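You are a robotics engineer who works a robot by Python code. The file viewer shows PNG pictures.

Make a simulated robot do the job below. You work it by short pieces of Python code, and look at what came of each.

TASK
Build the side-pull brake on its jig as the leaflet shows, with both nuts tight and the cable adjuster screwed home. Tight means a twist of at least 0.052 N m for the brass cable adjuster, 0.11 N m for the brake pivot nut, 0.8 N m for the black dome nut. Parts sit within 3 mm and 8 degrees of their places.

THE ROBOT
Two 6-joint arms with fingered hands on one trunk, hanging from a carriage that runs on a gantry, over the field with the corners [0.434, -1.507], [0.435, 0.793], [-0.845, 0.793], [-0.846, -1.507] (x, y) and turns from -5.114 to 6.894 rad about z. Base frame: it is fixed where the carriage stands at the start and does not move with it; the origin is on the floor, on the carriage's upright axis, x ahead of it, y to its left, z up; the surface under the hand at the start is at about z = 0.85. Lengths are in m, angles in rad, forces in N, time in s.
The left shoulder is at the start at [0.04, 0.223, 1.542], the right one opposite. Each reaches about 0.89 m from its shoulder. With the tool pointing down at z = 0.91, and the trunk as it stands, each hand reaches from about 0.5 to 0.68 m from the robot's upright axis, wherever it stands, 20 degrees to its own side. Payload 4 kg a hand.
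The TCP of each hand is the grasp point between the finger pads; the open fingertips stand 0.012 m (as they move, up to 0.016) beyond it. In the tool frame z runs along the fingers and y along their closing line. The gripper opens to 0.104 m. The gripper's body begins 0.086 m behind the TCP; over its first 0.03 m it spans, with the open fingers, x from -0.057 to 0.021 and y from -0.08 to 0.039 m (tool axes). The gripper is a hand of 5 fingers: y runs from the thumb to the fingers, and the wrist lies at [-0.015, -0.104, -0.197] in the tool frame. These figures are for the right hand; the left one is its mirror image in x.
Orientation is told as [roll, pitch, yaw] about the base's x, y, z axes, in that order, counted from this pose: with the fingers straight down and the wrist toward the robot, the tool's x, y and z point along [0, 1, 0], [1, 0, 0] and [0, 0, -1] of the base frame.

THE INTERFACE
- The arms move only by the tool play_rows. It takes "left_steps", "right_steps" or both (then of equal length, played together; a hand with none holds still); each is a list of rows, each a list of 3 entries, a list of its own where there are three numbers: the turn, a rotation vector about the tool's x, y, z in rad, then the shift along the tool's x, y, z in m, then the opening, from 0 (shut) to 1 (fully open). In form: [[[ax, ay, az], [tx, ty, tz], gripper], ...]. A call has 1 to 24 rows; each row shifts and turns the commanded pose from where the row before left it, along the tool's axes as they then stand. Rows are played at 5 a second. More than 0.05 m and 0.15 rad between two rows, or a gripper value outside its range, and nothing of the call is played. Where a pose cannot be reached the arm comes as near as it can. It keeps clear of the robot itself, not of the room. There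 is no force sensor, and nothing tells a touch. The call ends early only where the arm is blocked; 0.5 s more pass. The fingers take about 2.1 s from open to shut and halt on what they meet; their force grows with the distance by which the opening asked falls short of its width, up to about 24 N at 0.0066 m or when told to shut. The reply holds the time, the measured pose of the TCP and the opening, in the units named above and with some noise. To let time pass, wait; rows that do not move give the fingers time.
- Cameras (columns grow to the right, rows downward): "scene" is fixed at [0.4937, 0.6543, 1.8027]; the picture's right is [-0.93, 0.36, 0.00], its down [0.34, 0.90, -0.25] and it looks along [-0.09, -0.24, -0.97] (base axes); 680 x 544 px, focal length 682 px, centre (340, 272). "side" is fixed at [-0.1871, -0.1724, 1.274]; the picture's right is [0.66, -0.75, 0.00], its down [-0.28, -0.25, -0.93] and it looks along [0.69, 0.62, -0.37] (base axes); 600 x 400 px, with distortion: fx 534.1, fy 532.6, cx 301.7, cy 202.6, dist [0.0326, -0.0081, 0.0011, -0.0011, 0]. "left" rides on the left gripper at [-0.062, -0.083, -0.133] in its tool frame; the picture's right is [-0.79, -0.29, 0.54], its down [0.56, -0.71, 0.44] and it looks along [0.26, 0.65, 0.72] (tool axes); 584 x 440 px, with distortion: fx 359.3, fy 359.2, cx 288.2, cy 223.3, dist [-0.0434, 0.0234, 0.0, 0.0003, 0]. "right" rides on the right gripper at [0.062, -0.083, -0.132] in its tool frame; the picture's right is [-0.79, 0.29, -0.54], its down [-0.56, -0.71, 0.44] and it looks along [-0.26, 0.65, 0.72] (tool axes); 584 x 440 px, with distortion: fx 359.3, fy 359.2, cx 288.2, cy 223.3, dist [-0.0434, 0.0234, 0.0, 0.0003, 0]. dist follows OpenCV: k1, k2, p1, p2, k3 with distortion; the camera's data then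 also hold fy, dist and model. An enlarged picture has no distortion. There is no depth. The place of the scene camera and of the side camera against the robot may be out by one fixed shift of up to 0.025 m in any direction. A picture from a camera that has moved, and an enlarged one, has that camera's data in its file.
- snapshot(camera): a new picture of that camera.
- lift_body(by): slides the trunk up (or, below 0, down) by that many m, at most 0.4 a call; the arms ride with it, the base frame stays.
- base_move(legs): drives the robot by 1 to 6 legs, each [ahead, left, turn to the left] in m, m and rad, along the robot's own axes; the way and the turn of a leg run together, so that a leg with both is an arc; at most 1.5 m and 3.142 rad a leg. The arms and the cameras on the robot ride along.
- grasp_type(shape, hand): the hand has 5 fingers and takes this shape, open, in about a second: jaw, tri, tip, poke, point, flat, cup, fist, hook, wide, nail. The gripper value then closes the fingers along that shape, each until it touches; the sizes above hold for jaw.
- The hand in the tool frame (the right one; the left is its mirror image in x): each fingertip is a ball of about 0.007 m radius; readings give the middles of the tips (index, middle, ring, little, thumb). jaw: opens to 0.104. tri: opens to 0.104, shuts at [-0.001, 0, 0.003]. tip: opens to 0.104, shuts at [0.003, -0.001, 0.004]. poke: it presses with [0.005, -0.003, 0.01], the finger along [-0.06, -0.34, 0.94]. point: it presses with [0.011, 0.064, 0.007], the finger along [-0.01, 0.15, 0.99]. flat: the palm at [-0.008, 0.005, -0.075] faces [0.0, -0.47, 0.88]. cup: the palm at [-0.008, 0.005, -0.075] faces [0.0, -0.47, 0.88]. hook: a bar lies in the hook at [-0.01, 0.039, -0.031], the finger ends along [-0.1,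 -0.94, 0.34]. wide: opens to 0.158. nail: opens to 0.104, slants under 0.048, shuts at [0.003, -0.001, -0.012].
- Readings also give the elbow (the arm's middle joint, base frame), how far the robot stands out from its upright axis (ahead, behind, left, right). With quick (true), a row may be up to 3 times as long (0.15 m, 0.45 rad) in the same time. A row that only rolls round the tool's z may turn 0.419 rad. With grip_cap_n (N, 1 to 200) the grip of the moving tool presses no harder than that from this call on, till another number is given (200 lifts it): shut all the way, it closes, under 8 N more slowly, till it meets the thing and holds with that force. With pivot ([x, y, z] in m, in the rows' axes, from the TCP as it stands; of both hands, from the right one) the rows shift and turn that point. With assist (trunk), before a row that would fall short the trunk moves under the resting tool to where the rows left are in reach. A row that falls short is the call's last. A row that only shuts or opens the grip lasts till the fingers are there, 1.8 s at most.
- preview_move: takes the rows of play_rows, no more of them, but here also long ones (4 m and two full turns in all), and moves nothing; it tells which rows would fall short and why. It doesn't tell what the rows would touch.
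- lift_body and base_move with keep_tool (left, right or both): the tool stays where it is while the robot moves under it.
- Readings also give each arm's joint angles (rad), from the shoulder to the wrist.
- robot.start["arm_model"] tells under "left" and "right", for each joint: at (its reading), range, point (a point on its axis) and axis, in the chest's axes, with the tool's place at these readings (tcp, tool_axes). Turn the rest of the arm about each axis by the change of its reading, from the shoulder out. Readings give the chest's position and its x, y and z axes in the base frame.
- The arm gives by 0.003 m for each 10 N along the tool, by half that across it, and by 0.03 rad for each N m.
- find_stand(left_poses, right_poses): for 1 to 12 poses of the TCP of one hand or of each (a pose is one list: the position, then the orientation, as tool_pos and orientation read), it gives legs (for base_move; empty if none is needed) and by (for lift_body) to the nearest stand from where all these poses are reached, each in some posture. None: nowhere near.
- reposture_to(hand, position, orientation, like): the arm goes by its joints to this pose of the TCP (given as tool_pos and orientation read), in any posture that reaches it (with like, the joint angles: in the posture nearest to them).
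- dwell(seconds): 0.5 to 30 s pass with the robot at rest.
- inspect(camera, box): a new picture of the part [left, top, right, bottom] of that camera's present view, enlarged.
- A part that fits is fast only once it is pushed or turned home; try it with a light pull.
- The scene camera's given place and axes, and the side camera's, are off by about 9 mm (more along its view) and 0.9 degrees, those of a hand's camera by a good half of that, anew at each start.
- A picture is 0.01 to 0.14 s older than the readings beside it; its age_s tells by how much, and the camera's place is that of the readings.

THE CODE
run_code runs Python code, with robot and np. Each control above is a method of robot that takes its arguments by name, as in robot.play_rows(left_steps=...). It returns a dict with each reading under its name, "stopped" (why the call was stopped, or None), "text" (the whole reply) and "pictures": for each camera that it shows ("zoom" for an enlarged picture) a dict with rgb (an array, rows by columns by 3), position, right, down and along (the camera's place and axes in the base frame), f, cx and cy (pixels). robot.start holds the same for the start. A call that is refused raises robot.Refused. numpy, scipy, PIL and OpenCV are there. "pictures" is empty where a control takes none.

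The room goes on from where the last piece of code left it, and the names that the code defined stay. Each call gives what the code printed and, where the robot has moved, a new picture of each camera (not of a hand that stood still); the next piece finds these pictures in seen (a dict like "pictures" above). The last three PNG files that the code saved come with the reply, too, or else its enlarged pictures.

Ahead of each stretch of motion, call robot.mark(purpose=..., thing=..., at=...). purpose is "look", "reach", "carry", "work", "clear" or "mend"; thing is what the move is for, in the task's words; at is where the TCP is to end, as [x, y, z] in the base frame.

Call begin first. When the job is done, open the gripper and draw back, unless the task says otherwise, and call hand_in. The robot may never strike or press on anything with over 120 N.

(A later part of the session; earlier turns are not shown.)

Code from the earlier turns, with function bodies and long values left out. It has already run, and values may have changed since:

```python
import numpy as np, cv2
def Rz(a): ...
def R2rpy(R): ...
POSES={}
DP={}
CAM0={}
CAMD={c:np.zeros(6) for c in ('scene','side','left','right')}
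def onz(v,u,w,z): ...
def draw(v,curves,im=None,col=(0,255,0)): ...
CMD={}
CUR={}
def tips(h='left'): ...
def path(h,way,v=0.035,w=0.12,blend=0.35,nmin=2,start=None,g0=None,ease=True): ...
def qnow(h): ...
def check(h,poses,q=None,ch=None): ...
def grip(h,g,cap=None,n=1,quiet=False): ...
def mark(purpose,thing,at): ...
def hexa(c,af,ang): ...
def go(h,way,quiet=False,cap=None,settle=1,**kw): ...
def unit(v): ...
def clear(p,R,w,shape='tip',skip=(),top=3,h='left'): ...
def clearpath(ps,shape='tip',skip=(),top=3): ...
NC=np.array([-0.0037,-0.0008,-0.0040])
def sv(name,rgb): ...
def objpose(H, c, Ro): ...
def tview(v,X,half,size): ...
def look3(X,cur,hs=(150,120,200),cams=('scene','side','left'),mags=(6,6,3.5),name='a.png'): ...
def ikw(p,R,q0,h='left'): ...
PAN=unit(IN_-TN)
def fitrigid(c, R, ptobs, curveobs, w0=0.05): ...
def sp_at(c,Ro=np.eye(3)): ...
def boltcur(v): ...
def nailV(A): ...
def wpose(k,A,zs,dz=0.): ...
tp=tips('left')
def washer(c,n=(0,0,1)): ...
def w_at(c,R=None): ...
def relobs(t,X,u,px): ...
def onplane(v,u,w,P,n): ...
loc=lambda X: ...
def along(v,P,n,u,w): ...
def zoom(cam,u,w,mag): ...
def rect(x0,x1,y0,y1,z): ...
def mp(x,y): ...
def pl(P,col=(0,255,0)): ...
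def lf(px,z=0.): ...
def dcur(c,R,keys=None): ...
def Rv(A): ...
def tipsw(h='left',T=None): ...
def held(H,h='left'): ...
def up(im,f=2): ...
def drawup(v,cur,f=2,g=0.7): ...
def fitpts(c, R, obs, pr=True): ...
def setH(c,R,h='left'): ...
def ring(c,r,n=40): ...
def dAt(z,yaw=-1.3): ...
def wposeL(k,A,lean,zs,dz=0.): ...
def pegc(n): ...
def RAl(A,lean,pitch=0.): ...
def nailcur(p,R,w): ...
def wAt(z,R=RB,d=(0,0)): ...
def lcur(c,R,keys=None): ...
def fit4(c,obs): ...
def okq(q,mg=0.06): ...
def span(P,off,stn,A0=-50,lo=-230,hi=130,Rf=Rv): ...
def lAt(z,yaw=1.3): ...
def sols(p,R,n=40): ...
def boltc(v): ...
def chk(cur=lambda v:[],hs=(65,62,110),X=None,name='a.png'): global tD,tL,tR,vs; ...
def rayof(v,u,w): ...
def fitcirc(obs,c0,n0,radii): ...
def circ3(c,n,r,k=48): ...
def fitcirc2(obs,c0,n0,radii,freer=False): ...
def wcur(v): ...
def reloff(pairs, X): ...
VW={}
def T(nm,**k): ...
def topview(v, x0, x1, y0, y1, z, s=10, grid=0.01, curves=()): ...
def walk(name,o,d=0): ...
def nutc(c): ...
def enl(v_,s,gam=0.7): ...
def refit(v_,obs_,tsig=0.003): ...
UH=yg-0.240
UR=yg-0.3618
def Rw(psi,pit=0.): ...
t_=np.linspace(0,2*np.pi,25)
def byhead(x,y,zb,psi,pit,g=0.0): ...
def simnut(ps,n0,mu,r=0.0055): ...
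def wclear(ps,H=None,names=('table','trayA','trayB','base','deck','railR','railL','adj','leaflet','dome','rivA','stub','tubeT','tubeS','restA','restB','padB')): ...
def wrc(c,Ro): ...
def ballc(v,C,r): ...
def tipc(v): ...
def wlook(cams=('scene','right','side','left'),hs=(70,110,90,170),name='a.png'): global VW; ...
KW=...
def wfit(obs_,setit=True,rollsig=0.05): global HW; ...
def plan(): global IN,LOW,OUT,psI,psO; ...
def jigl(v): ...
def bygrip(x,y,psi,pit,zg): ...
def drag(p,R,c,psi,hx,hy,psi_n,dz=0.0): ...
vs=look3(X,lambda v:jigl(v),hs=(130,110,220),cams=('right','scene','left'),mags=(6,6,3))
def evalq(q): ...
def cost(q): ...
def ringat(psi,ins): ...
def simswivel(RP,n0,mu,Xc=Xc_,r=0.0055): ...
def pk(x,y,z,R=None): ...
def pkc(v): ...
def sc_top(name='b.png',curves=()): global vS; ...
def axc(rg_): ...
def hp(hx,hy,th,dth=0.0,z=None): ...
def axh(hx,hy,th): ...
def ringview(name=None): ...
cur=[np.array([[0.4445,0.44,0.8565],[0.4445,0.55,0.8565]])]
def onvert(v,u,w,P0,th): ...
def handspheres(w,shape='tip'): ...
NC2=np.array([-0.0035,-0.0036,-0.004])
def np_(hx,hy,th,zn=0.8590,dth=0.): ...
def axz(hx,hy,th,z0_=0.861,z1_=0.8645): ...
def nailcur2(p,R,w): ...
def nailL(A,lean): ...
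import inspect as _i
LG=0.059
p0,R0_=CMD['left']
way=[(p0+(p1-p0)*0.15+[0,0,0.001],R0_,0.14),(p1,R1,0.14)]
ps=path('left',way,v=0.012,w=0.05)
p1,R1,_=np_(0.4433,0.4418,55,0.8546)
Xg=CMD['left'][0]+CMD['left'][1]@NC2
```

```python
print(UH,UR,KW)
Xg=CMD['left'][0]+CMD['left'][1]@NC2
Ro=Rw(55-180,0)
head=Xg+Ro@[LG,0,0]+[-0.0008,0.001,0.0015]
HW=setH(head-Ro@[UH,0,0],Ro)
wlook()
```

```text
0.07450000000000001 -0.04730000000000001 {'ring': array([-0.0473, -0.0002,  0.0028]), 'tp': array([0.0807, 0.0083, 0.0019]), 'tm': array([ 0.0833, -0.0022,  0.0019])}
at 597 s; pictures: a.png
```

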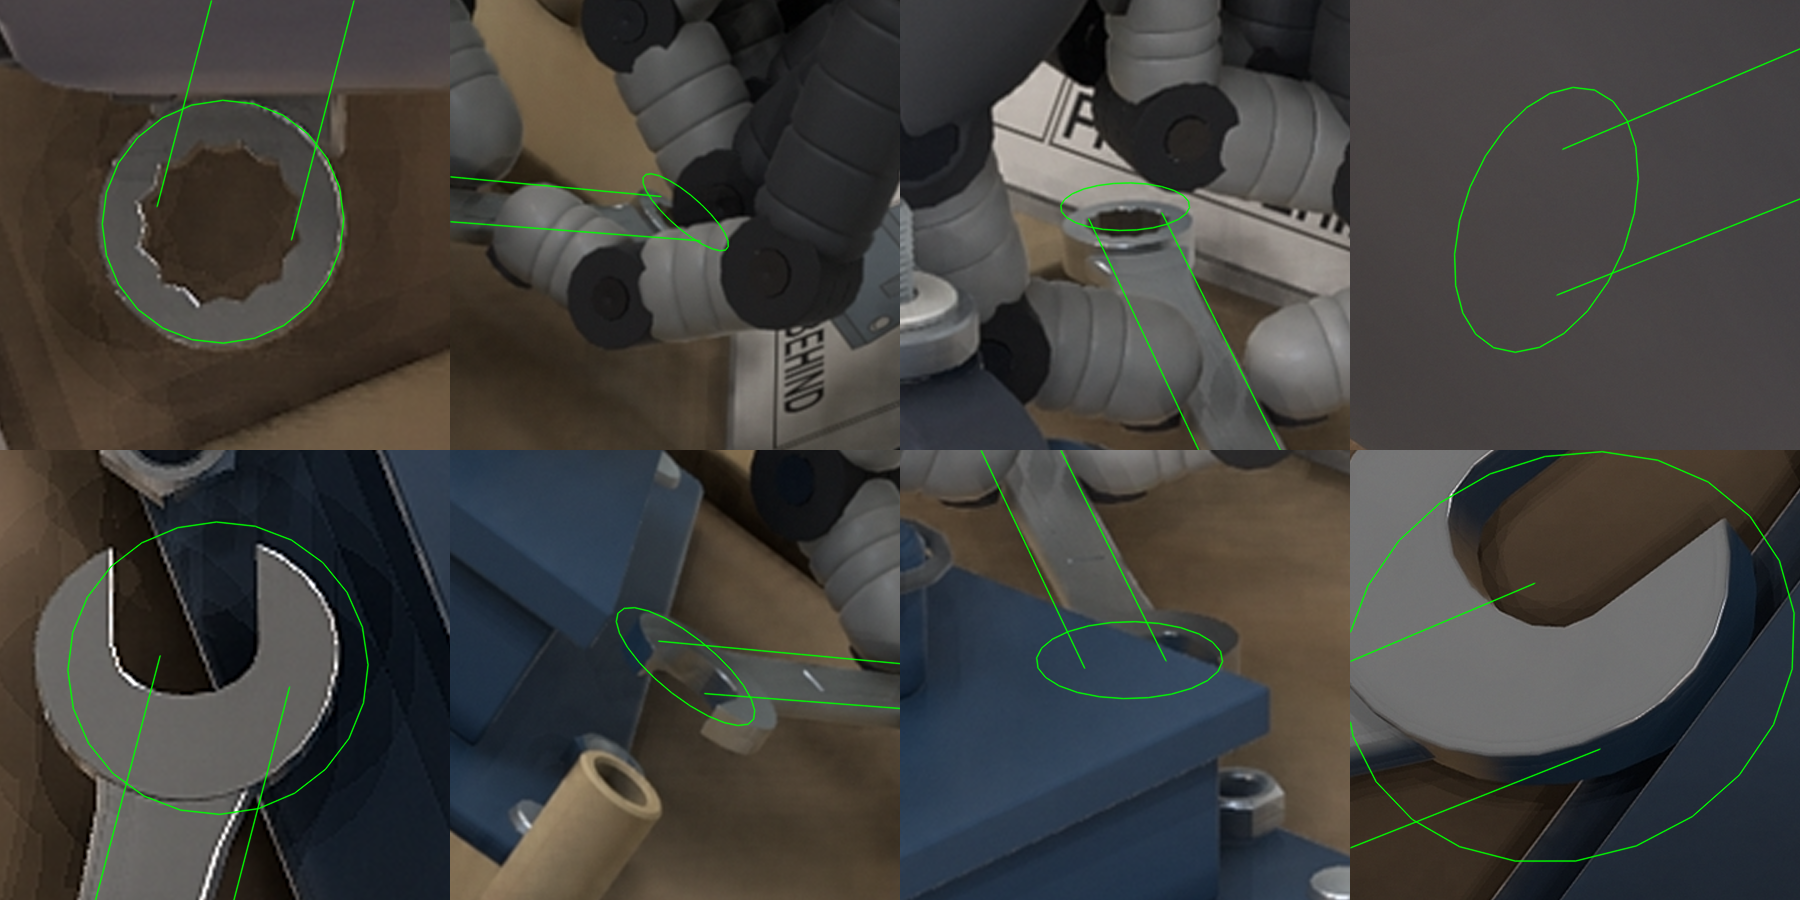

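```python
wfit([(VW['r','scene'],222,224,'ring'),(VW['r','side'],227,221,'ring'),(VW['o','scene'],110,98,'tp'),(VW['o','scene'],257,95,'tm'),(VW['o','left'],375,70,'tm')])
c0,Ro0=held(HW)
# home: ring top centre (0.4997,0.3618,0.8748), psi -92.1
psiH=np.degrees(np.arctan2(0.240-0.3618,0.4953-0.4997)); print(psiH)
RoH=Rw(psiH,0); cH=np.array([0.4997,0.3618,0.8748])-RoH@KW['ring']; print(cH)
pH,RH=objpose(HW,cH,RoH); print(pH,R2rpy(RH))
# keep the tool upright
dpsi=psiH-np.degrees(np.arctan2(Ro0[1,0],Ro0[0,0]))
RH=Rz(np.radians(dpsi))@CMD['left'][1]; gp=np.array(HW[0])+HW[1]@[UH-LG,0,0]; pH=cH+RoH@[UH-LG,0,0]-RH@gp; print(pH,dpsi, pH+RH@NC2)
print(clear(pH,RH,0.006,'nail',skip=('wrench','ring'),top=5)); print(clear(pH,RH,0.016,'nail',skip=('wrench','ring'),top=5))
p0,R0_=CMD['left']
Rm=Rz(np.radians(dpsi/2))@R0_
way=[(p0+[0.002,-0.003,0.02],R0_,0.),(np.array([0.487,0.44,0.908]),Rm,0.),(np.array([0.497,0.35,0.905]),RH,0.),(pH+[0,0,0.02],RH,0.),(pH+[0,0,0.005],RH,0.)]
ps=path('left',way,v=0.018,w=0.06)
print(len(ps),check('left',ps))
print(clearpath(ps,'nail',skip=('wrench','ring'),top=5)); print(wclear(ps))
```

```text
res [ 0.  -0.2 -0.1  0.  -0.2 -0.5 -0.2 -0.5 -0.7  1.1] shift mm [ 0.6 -0.8  0.6] rot deg [-0.7 -3.3  0.7]
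head [0.4459 0.4436 0.873 ] ring [0.5144 0.544  0.8659] grip [0.4878 0.505  0.8687] pitch -3.3 psi -124.3
HW [ 0.0118 -0.001  -0.0061]
-92.06889861622237
[0.4982 0.3145 0.872 ]
[0.5009 0.3033 0.8653] [ 0.0551 -0.0229  0.1391]
[0.5008 0.3029 0.865 ] 32.23317631432535 [0.4977 0.2989 0.869 ]
[(4.6, 'thumb', 'padB'), (6.8, 'index', 'leaflet'), (10.0, 'thumb', 'trayA'), (11.2, 'index', 'trayA'), (16.7, 'index', 'restA')]
[(2.2, 'thumb', 'padB'), (4.7, 'index', 'leaflet'), (10.0, 'thumb', 'trayA'), (11.2, 'index', 'trayA'), (17.4, 'thumb', 'restA')]
17 (array([[-0.0958,  0.6664,  1.4581,  1.0822, -0.8485, -0.7015],
       [-0.1131,  0.684 ,  1.5066,  1.0675, -0.8557, -0.65  ],
       [-0.1419,  0.6732,  1.5685,  0.9868, -0.8439, -0.5319],
       [-0.1668,  0.6513,  1.6239,  0.8894, -0.8375, -0.408 ],
       [-0.1864,  0.6246,  1.6735,  0.79  , -0.8411, -0.2906],
       [-0.2003,  0.5913,  1.7171,  0.6898, -0.8544, -0.183 ],
       [-0.2064,  0.545 ,  1.7528,  0.5873, -0.8769, -0.0905],
       [-0.2057,  0.4856,  1.7802,  0.4834, -0.9054, -0.0148],
       [-0.1995,  0.4142,  1.7989,  0.3785, -0.9354,  0.0447],
       [-0.1909,  0.3383,  1.8109,  0.2753, -0.9633,  0.0942],
       [-0.1815,  0.2609,  1.8173,  0.174 , -0.9868,  0.1375],
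       [-0.172 ,  0.1861,  1.8158,  0.0822, -1.0012,  0.1685],
       [-0.1641,  0.1219,  1.8033,  0.0165, -0.9993,  0.1727],
       [-0.1579,  0.0672,  1.7829, -0.0292, -0.9852,  0.159 ],
       [-0.1524,  0.0156,  1.7595, -0.0733, -0.9668,  0.1474],
       [-0.1495,  0.0038,  1.723 , -0.0854, -0.9332,  0.1482],
       [-0.1479,  0.0038,  1.7018, -0.0867, -0.9136,  0.1503]]), np.float64(0.4051847068016816))
[(9.6, 'thumb', 'padB', 16), (9.9, 'thumb', 'eye', 0), (10.0, 'index', 'leaflet', 16), (12.1, 'thumb', 'lev', 0), (15.0, 'thumb', 'trayA', 16)]
[(2.6, 'restB', 16), (6.5, 'restA', 16), (7.2, 'deck', 0), (11.1, 'trayA', 16), (11.2, 'trayB', 0), (16.4, 'leaflet', 0)]
at 597 s; pictures: none, as the robot has not moved
```

```python
mark('carry','wrench',pH)
r=go('left',way,v=0.018,w=0.06)
wlook()
```

```text
left269 t 600.4 cmd [0.5008 0.3029 0.87  ] rpy [-0.2  0.   8. ] w 0.0052 | read-cmd [-0.1  0.7 -1.8] fk-cmd [ 0.9 -0.4 -0.7] rot [-3. -0.  1.]
at 600 s; pictures: scene, left, side, a.png
```

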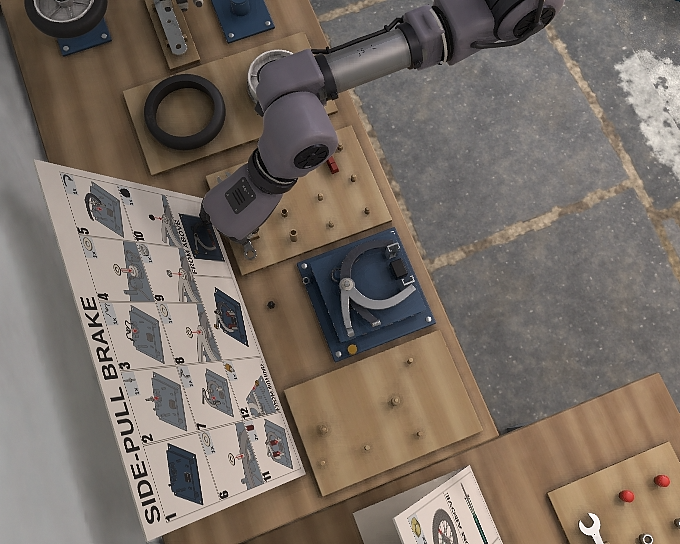

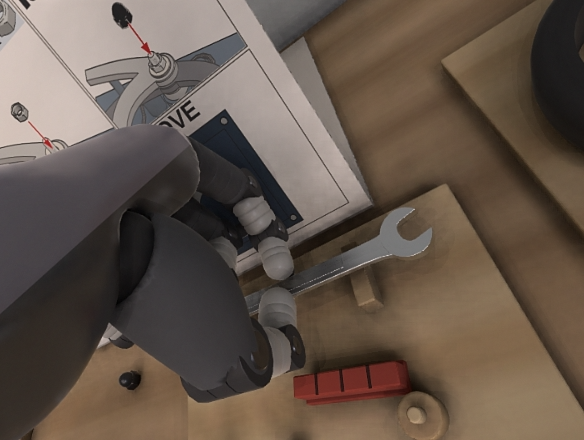

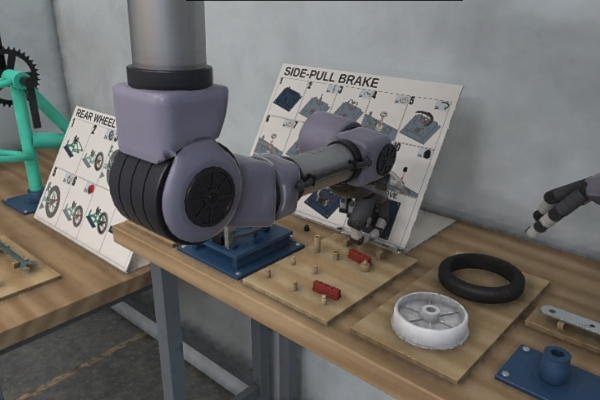

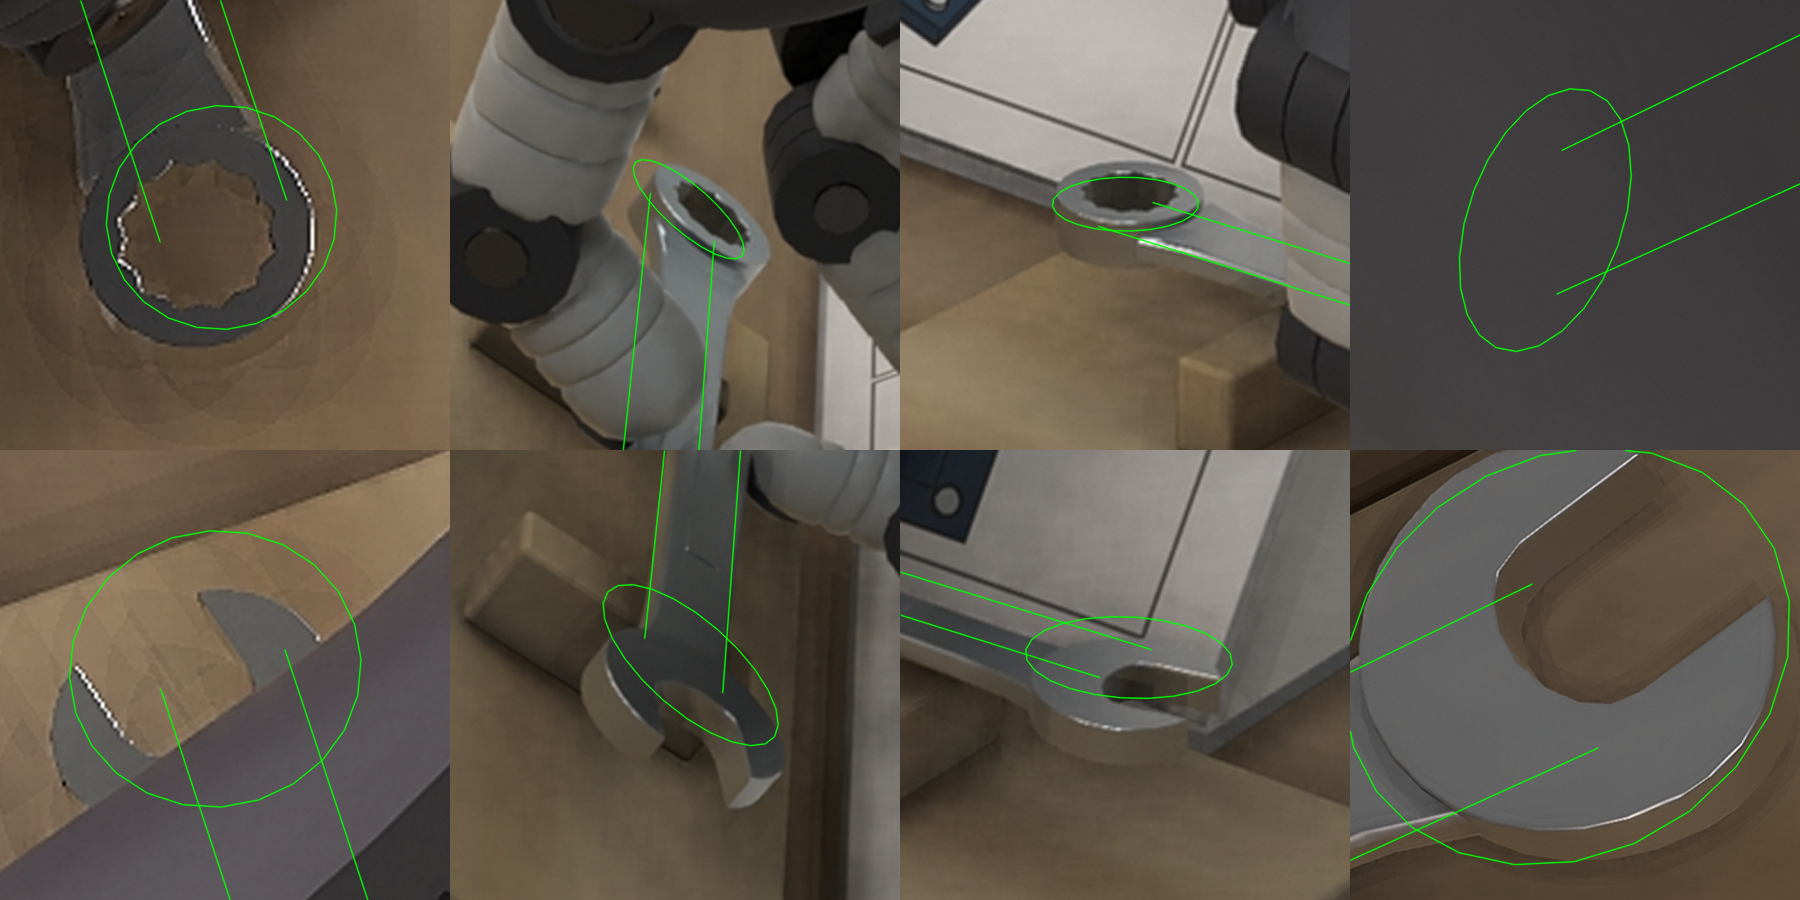

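```python
r=go('left',[(pH+[-0.0012,0,0.0003],RH,0.)],v=0.003)
mark('clear','wrench',pH+[-0.0012,0,0.0003])
r=grip('left',0.12,cap=200)
Xn=np.array([0.441,0.423,0.8612])
vs_=look3(Xn,lambda v:[hexa(Xn,0.010,0),ring(Xn,0.003)] ,hs=(50,60,60),cams=('scene','side','right'),mags=(6,6,6),name='b.png')
tS,tD,tR=[tview(v,Xn,h_,600) for v,h_ in zip(vs_,(50,60,60))]
HW=setH(cH,RoH); wlook()
```

```text
left270 t 601.4 cmd [0.4996 0.3029 0.8653] rpy [-0.2 -0.1  8. ] w 0.0059 | read-cmd [-0.1  1.9 -0.2] fk-cmd [0.6 0.4 0.9] rot [-3. -2.  1.] 
left271 t 602.7 cmd [0.4996 0.3029 0.8653] rpy [-0.2  0.   8. ] w 0.0123 | read-cmd [-0.9  2.1 -2. ] fk-cmd [-0.   0.  -1.2] rot [-3. -0.  1.]
at 603 s; pictures: scene, left, side, b.png, a.png
```

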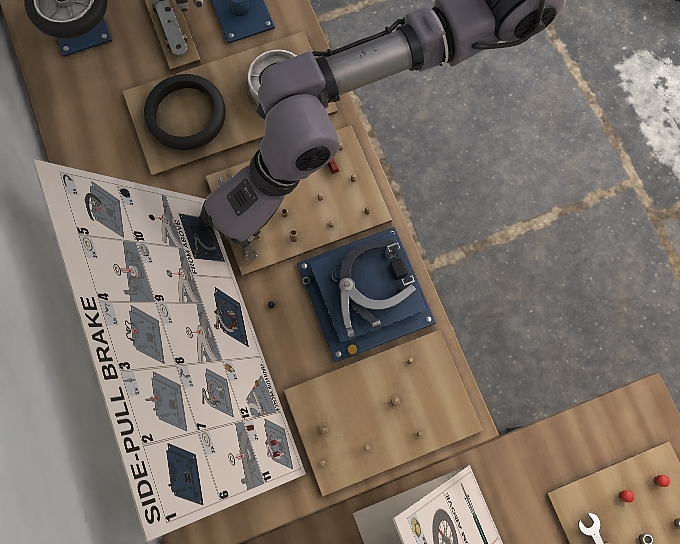

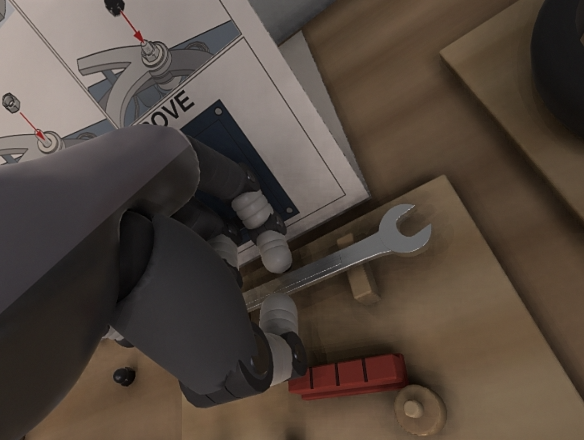

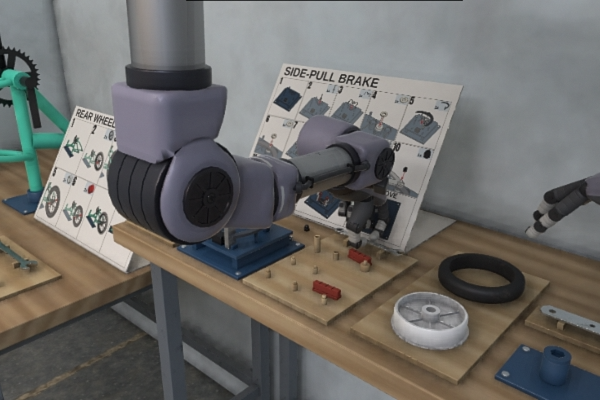

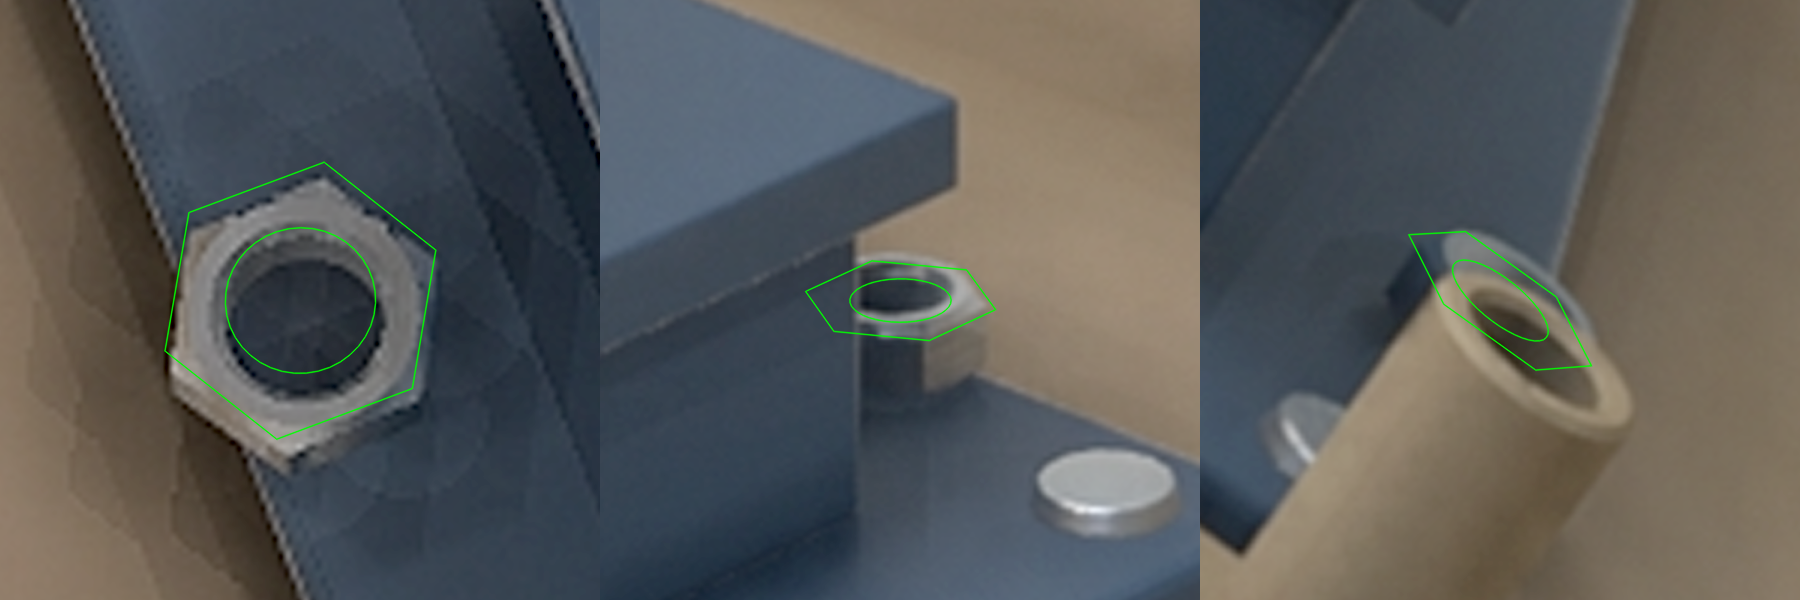

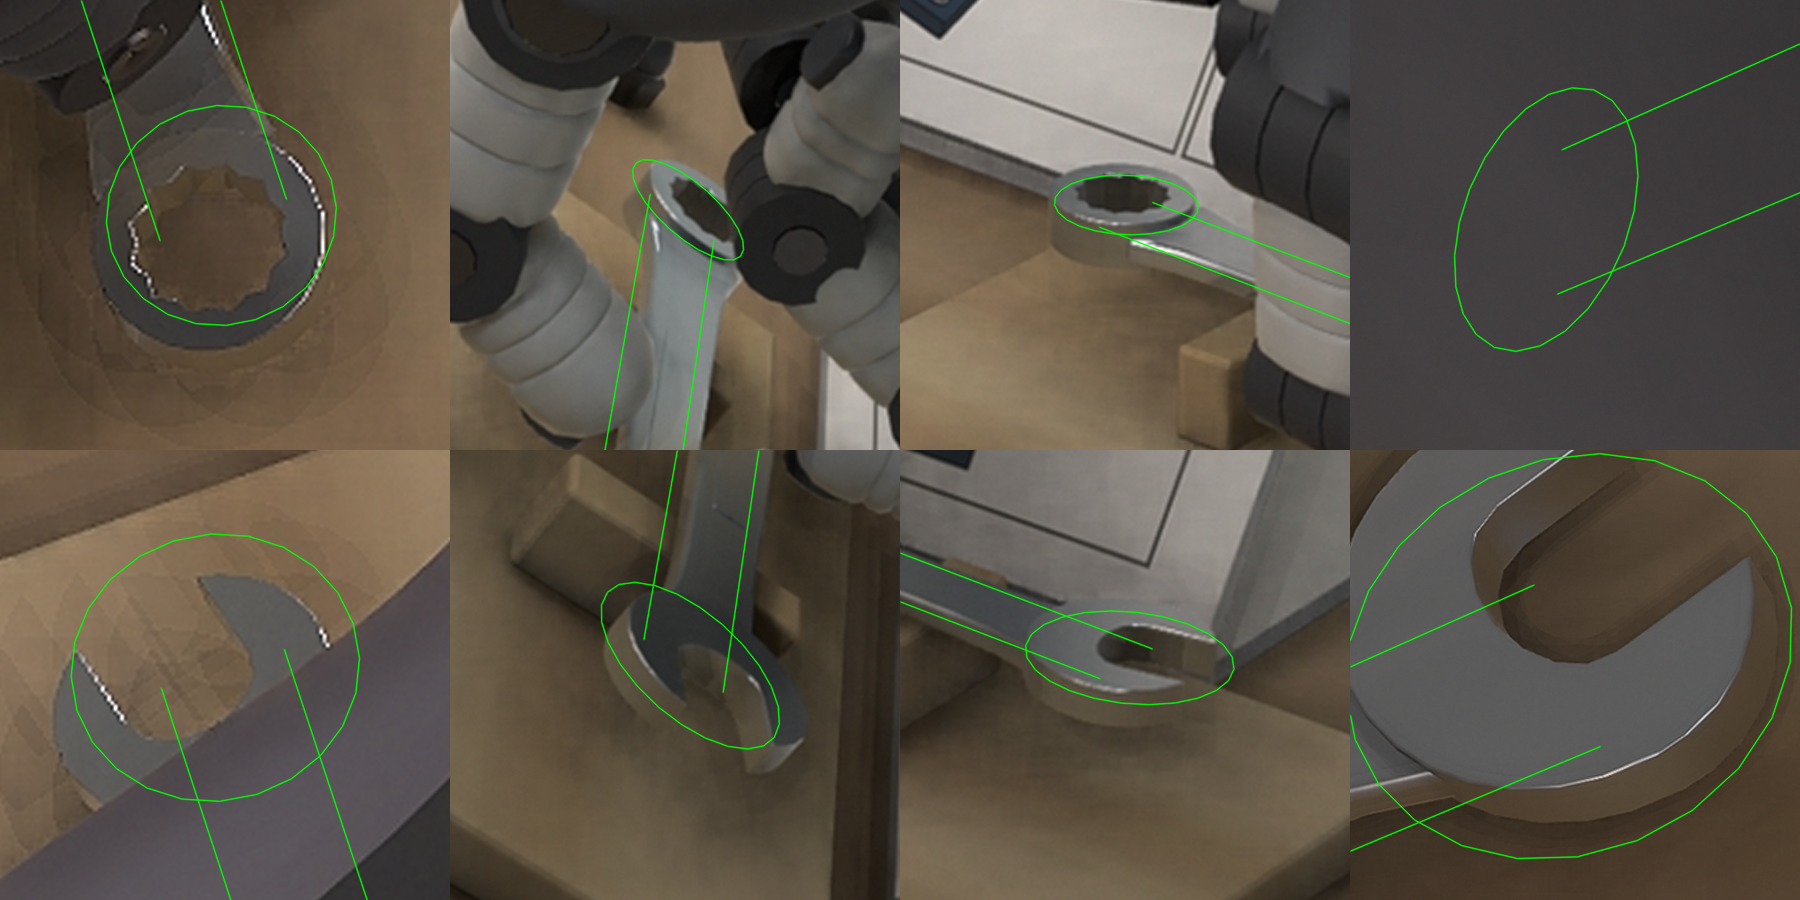

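```python
Xn=onz(tS,301,314,0.8612); print(Xn)
for A in (-90,-95):
  for lean in (0,5,10,15):
    R=nailL(A,lean)
    for zn in (0.859,):
        p=np.array([Xn[0],Xn[1],zn])-R@NC2
        print(A,lean,zn,clear(p,R,0.012,'nail',top=5), ikw(p,R,qnow('left')).round(2))
print(NC2,NC,PAN)
import inspect
for w_ in (0.005,0.012): 
    try: print(w_,[np.round(x,4) for x in nailpts(w_)])
    except Exception as e: print(e)
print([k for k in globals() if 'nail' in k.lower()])
```

```text
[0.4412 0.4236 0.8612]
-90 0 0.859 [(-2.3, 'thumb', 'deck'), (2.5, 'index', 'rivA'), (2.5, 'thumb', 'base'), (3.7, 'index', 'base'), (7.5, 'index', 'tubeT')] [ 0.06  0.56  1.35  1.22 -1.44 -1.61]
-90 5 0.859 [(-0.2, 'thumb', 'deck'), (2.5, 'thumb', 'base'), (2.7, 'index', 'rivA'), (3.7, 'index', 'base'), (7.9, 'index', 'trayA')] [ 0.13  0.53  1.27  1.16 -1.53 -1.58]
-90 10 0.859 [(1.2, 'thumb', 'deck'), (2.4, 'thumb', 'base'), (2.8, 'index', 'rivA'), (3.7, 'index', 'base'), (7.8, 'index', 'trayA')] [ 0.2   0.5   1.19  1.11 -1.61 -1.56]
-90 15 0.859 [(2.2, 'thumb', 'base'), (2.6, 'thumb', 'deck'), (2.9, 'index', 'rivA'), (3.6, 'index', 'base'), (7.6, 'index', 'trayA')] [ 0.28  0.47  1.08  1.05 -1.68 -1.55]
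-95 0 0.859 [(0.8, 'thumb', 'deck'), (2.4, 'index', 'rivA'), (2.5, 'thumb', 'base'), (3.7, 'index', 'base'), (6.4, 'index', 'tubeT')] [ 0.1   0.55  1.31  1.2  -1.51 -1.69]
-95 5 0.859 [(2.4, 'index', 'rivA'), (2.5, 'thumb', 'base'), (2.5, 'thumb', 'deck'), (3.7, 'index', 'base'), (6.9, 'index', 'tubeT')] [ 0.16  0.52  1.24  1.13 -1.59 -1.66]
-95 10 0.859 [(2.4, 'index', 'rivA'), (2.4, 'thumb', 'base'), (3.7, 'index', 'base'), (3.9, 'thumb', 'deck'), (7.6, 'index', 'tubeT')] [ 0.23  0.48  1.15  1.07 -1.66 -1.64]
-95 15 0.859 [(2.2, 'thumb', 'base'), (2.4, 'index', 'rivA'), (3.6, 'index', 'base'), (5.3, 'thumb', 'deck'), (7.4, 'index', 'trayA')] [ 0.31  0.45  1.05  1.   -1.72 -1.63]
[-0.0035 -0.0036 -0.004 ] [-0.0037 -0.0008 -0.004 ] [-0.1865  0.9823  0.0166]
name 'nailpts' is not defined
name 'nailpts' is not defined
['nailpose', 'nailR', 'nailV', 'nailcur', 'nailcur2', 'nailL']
at 603 s; pictures: none, as the robot has not moved
```

```python
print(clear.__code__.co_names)
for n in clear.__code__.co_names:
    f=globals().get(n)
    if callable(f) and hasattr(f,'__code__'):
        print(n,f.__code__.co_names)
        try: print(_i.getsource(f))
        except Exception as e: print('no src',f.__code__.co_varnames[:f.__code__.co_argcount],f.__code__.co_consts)
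print(tips('left') if tips.__code__.co_argcount else tips())
```

```text
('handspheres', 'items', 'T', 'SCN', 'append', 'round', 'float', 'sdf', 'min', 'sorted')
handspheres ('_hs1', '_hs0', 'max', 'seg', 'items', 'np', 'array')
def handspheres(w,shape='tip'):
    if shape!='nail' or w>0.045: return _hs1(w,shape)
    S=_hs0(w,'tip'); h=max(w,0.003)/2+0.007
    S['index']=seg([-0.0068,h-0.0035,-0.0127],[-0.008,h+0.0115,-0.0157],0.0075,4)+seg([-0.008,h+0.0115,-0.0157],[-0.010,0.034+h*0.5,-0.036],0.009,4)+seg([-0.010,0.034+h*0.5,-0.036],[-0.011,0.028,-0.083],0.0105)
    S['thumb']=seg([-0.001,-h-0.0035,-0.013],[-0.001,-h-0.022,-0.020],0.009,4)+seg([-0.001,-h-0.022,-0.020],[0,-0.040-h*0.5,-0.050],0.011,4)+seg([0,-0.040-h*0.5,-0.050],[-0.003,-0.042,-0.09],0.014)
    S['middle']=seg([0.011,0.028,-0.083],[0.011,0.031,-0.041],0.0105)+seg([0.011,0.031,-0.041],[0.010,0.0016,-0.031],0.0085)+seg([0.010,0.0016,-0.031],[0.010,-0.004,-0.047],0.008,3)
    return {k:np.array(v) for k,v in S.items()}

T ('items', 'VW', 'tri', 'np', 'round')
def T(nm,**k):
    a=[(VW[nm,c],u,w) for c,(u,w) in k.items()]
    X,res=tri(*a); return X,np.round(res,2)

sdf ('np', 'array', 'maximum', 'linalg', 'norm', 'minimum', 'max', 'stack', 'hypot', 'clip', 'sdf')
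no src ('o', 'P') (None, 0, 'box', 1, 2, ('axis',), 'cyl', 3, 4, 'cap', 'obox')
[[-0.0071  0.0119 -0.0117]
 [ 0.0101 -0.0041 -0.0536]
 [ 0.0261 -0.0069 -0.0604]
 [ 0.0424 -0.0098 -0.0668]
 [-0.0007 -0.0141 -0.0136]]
at 603 s; pictures: none, as the robot has not moved
```

```python
An=-99
Rn=nailL(An,2); pn=np.array([Xn[0],Xn[1],0.859])-Rn@NC2
print(clear(pn,Rn,0.0115,'nail',top=5))
p0,R0_=CMD['left']
way=[(p0+[-0.001,0,0.022],R0_,0.12),(np.array([0.478,0.365,0.915]),nailV(-50),0.115),(pn+[0.004,-0.004,0.04],Rn,0.11),(pn+[0,0,0.008],Rn,0.11)]
ps=path('left',way,v=0.025,w=0.13)
q,_=check('left',ps); print(len(ps),q[[0,5,10,-1]].round(2),_)
print(clearpath(ps,'nail',top=6))
```

```text
[(2.4, 'index', 'rivA'), (2.5, 'thumb', 'base'), (3.7, 'index', 'base'), (3.9, 'thumb', 'deck'), (5.9, 'index', 'deck')]
18 [[-0.15  0.    1.72 -0.09 -0.92  0.15]
 [-0.18  0.32  1.85  0.52 -1.04 -0.34]
 [-0.09  0.59  1.71  1.12 -1.23 -1.  ]
 [ 0.14  0.53  1.3   1.16 -1.6  -1.71]] 0.38531447003145036
[(2.3, 'index', 'deck', 17), (3.6, 'thumb', 'deck', 17), (6.3, 'thumb', 'wrench', 0), (6.5, 'index', 'railR', 17), (6.6, 'index', 'wrench', 0), (10.0, 'index', 'tubeT', 17)]
at 603 s; pictures: none, as the robot has not moved
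```

```python
way[-1]=(pn+[0.0015,0,0.005],Rn,0.11)
mark('reach','pivot nut',pn)
r=go('left',way,v=0.025,w=0.13)
Xg=CMD['left'][0]+CMD['left'][1]@NC2
chk(lambda v:nailcur2(*CMD['left'],0.0115)+[hexa(Xn,0.010,0)],X=Xn+[0,0,0.002],hs=(90,90,170))
```

```text
left272 t 606.9 cmd [0.4461 0.4201 0.8599] rpy [ -1.9   0.5 -88. ] w 0.0129 | read-cmd [-0.   2.1 -2.4] fk-cmd [-0.6  0.8 -1.5] rot [ 2. -1.  4.]
at 607 s; pictures: scene, left, side, a.png
```

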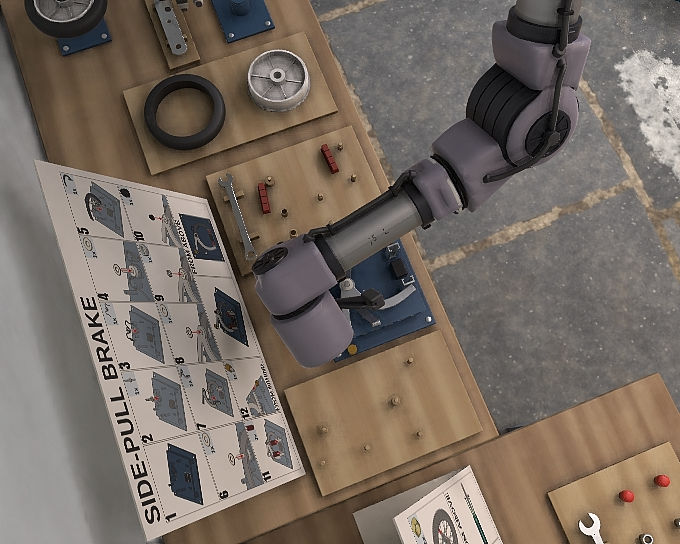

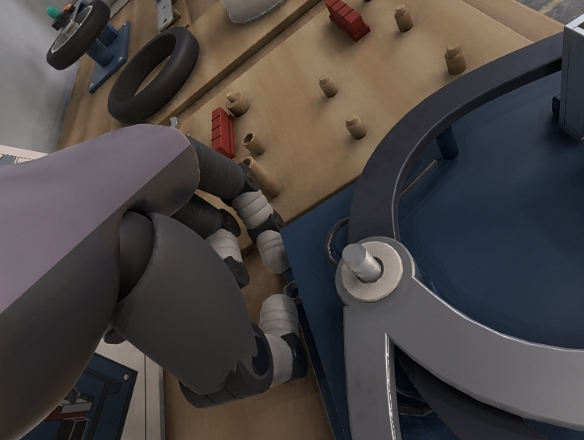

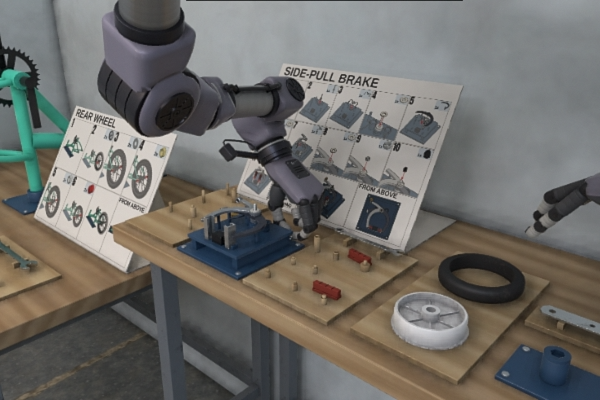

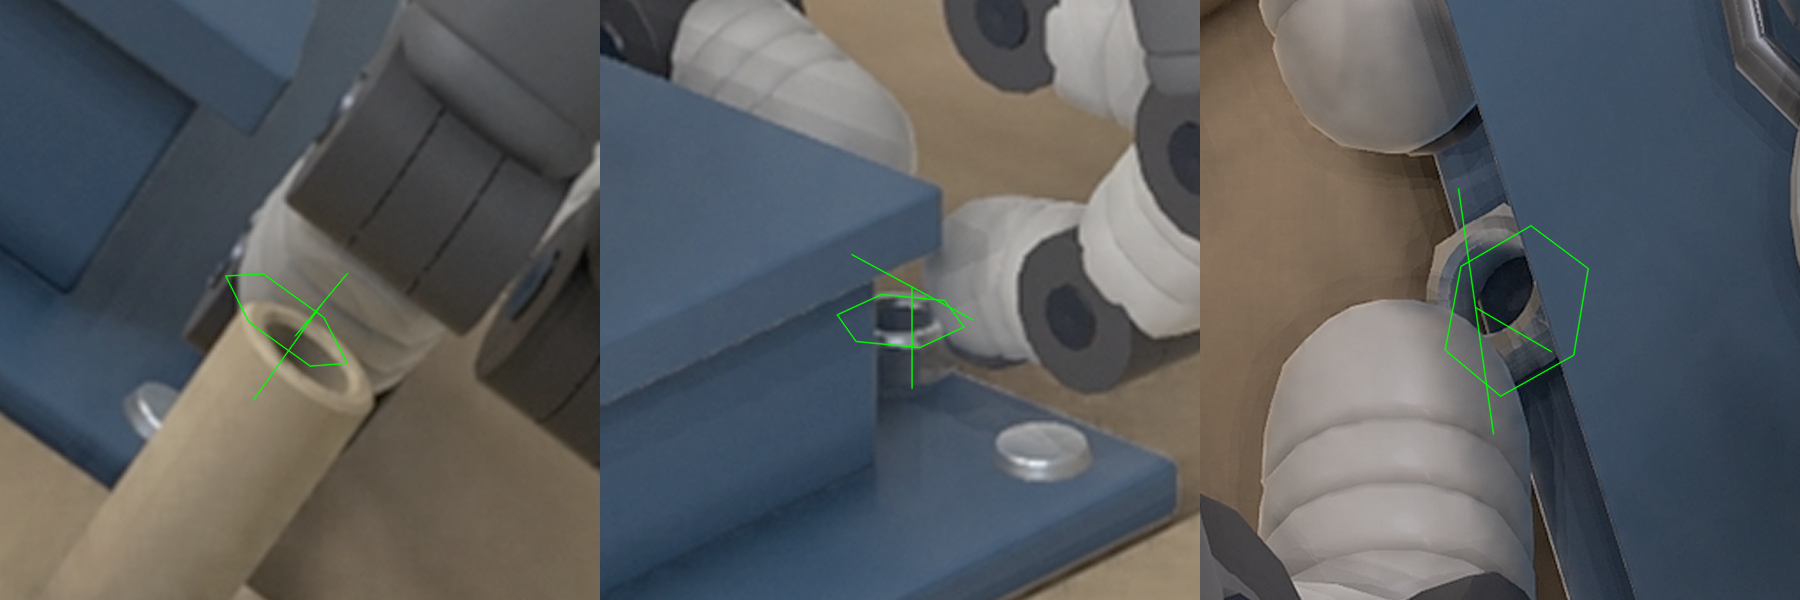

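```python
print(CUR['left'] if 'left' in CUR else CUR.keys())
vL=vs[2]
pr,Rr=CUR['left'][:2] if isinstance(CUR['left'],(tuple,list)) else (None,None)
Rc=np.c_[vL['right'],vL['down'],vL['along']]
print('cam in tool',Rr.T@(np.array(vL['position'])-pr)); print(Rr.T@Rc)
tp=tips('left')
cur=[]
for k,rad in ((0,0.0072),(4,0.0078)):
    c=pr+Rr@tp[k]; d=unit(c-vL['position']); e1=unit(np.cross(d,[0,0,1.])); e2=np.cross(d,e1)
    cur.append(np.array([c+rad*(np.cos(t)*e1+np.sin(t)*e2) for t in np.linspace(0,2*np.pi,40)]))
cur+= [hexa(Xn,0.010,0),ring(Xn,0.0033)]
t_=tview(vL,Xn+[0,0,0.006],230,1000)
sv('b.png',draw(t_,cur)); print(tp)
```

```text
left272
Traceback (most recent call last):
  File "code387", line 5, in <module>
    print('cam in tool',Rr.T@(np.array(vL['position'])-pr)); print(Rr.T@Rc)
                        ^^^^
AttributeError: 'NoneType' object has no attribute 'T'
at 607 s; pictures: none, as the robot has not moved
```

```python
print(type(POSES[CUR['left']]), POSES[CUR['left']]); print(type(DP), list(DP.items())[-2:] if isinstance(DP,dict) else DP)
print(CAMD['left'] if 'left' in CAMD else CAMD); print(CAM0.keys()); print({k:(v if k!='rgb' else None) for k,v in vL.items()})
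```

```text
<class 'tuple'> (array([0.4461, 0.4201, 0.8599]), array([[ 0.9989,  0.0304, -0.0345],
       [ 0.0306, -0.9995,  0.0055],
       [-0.0343, -0.0065, -0.9994]]))
<class 'dict'> [('left154e', array([0., 0., 0., 0., 0., 0.])), ('right154e', array([ 0.0003, -0.0008, -0.0002,  0.0018,  0.0011, -0.0015]))]
[-0.0053 -0.0037 -0.0059 -0.0022  0.013  -0.0075]
dict_keys(['scene', 'side', 'left', 'right'])
{'position': array([0.3849, 0.5029, 0.9914]), 'right': array([-0.8164,  0.2647, -0.5132]), 'down': array([ 0.5179,  0.7288, -0.448 ]), 'along': array([ 0.2555, -0.6315, -0.7321]), 'f': 1427.8, 'cx': 268.6, 'cy': -61.4, 'age_s': 0.097, 'rgb': None, 'cam': 'left', 'pid': 'left272'}
at 607 s; pictures: none, as the robot has not moved
```

```python
pr,Rr=CMD['left']
def ballc(v,c,rad):
    d=unit(c-v['position']); e1=unit(np.cross(d,[0,0,1.])); e2=np.cross(d,e1)
    return np.array([c+rad*(np.cos(t)*e1+np.sin(t)*e2) for t in np.linspace(0,2*np.pi,40)])
tp=tips('left')
cur=[ballc(vL,pr+Rr@tp[0],0.0072),ballc(vL,pr+Rr@tp[4],0.0078),hexa(Xn,0.010,0),ring(Xn,0.0033)]
t_=tview(vL,Xn+[0,0,0.006],230,1000)
sv('b.png',draw(t_,cur)); print(tp)
```

```text
[[-0.0071  0.0119 -0.0117]
 [ 0.01   -0.0037 -0.0464]
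 [ 0.0265 -0.0071 -0.0558]
 [ 0.0422 -0.0099 -0.0618]
 [-0.0007 -0.0141 -0.0136]]
at 607 s; pictures: b.png
```

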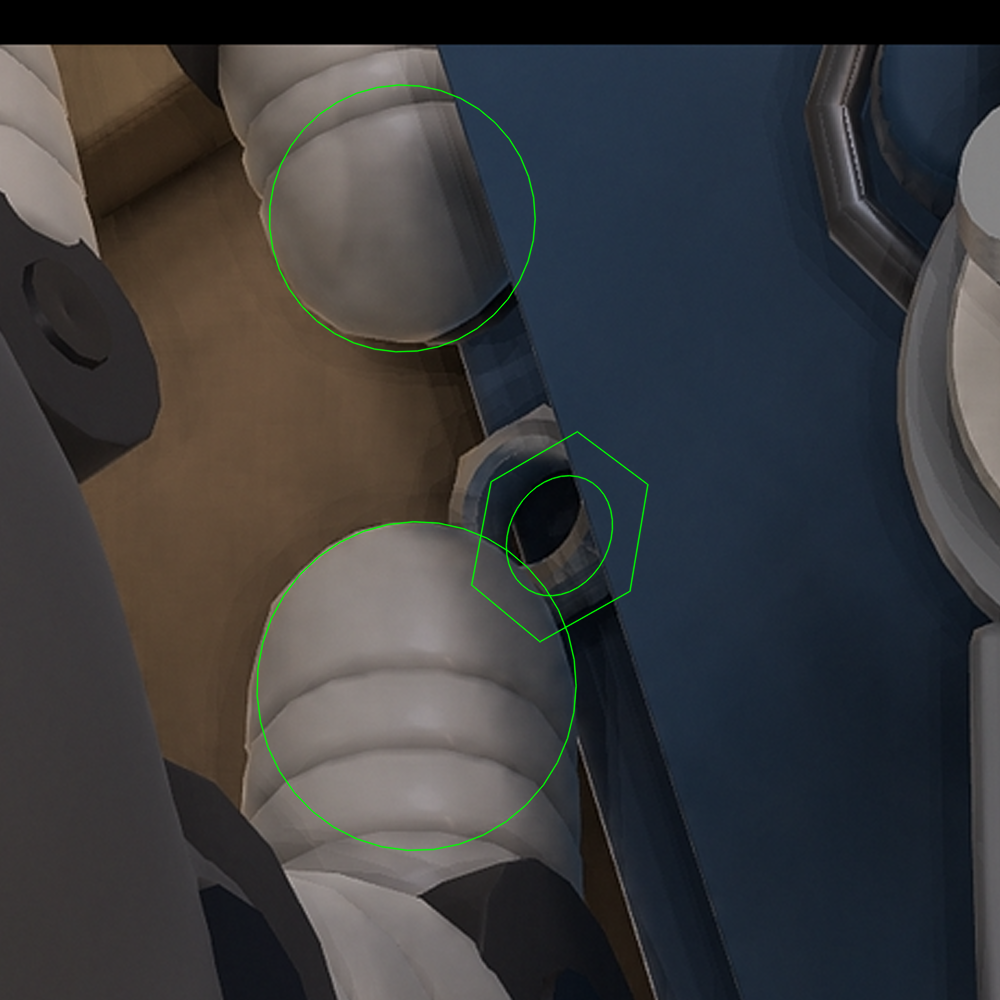

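```python
r=go('left',[(pn+[0.0004,0,0.0001],Rn,0.11)],v=0.003)
pr,Rr=CMD['left']; tp=tips('left')
chk(lambda v:[ballc(v,pr+Rr@tp[0],0.0072),ballc(v,pr+Rr@tp[4],0.0078),hexa(Xn,0.010,0)],X=Xn+[0,0,0.002],hs=(90,70,170))
```

```text
left273 t 608.0 cmd [0.445  0.4201 0.855 ] rpy [ -2.1   0.5 -88. ] w 0.0129 | read-cmd [-0.4  2.6 -3.1] fk-cmd [-0.5  0.5 -1.8] rot [2. 2. 4.]
at 608 s; pictures: scene, left, side, a.png
```

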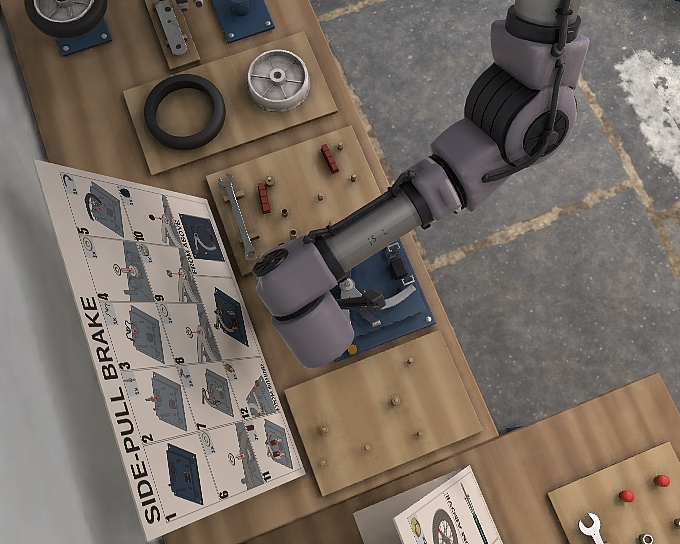

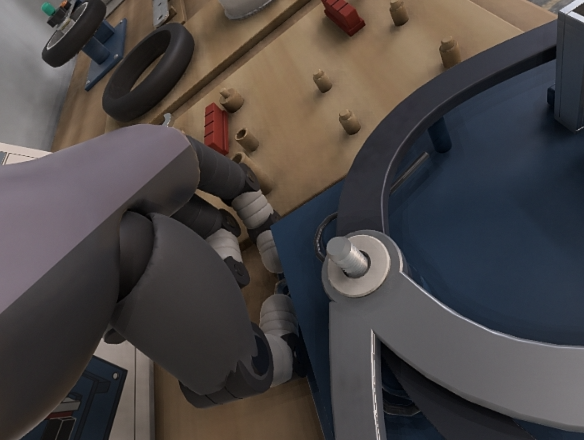

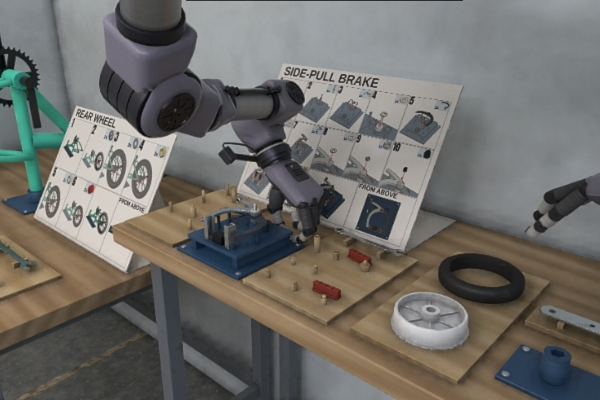

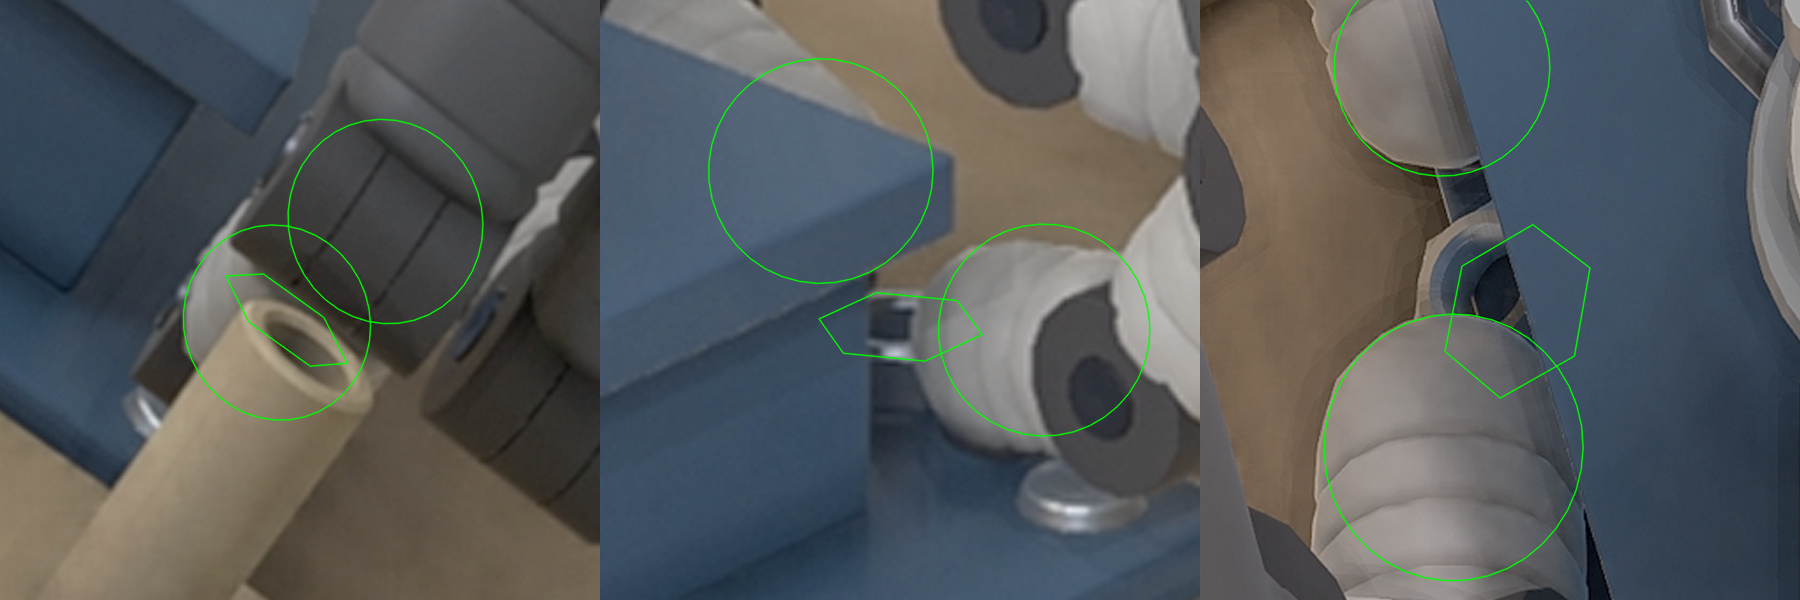

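```python
p1=pn+[0.0006,-0.0003,0.0009]
r=go('left',[(p1,Rn,0.11)],v=0.003,settle=0)
r=grip('left',0.0,cap=5,n=3)
pr,Rr=CMD['left']; tp=tips('left'); print(tp[[0,4]])
chk(lambda v:[ballc(v,pr+Rr@tp[0],0.0072),ballc(v,pr+Rr@tp[4],0.0078),hexa(Xn,0.010,0)],X=Xn+[0,0,0.002],hs=(90,70,170))
```

```text
left274 t 608.7 cmd [0.4452 0.4198 0.8558] rpy [ -1.9   0.4 -88. ] w 0.0129 | read-cmd [-0.8  2.5 -2.1] fk-cmd [-0.3  1.  -1.4] rot [ 1. -0.  4.] 
left275 t 610.2 cmd [0.4452 0.4198 0.8558] rpy [ -1.9   0.4 -88. ] w 0.0046 | read-cmd [-0.9  2.6 -1.9] fk-cmd [-0.1  0.4 -1.1] rot [ 1. -0.  4.] 
[[-0.0078  0.0086 -0.012 ]
 [ 0.0003 -0.0115 -0.014 ]]
at 610 s; pictures: scene, left, side, a.png
```

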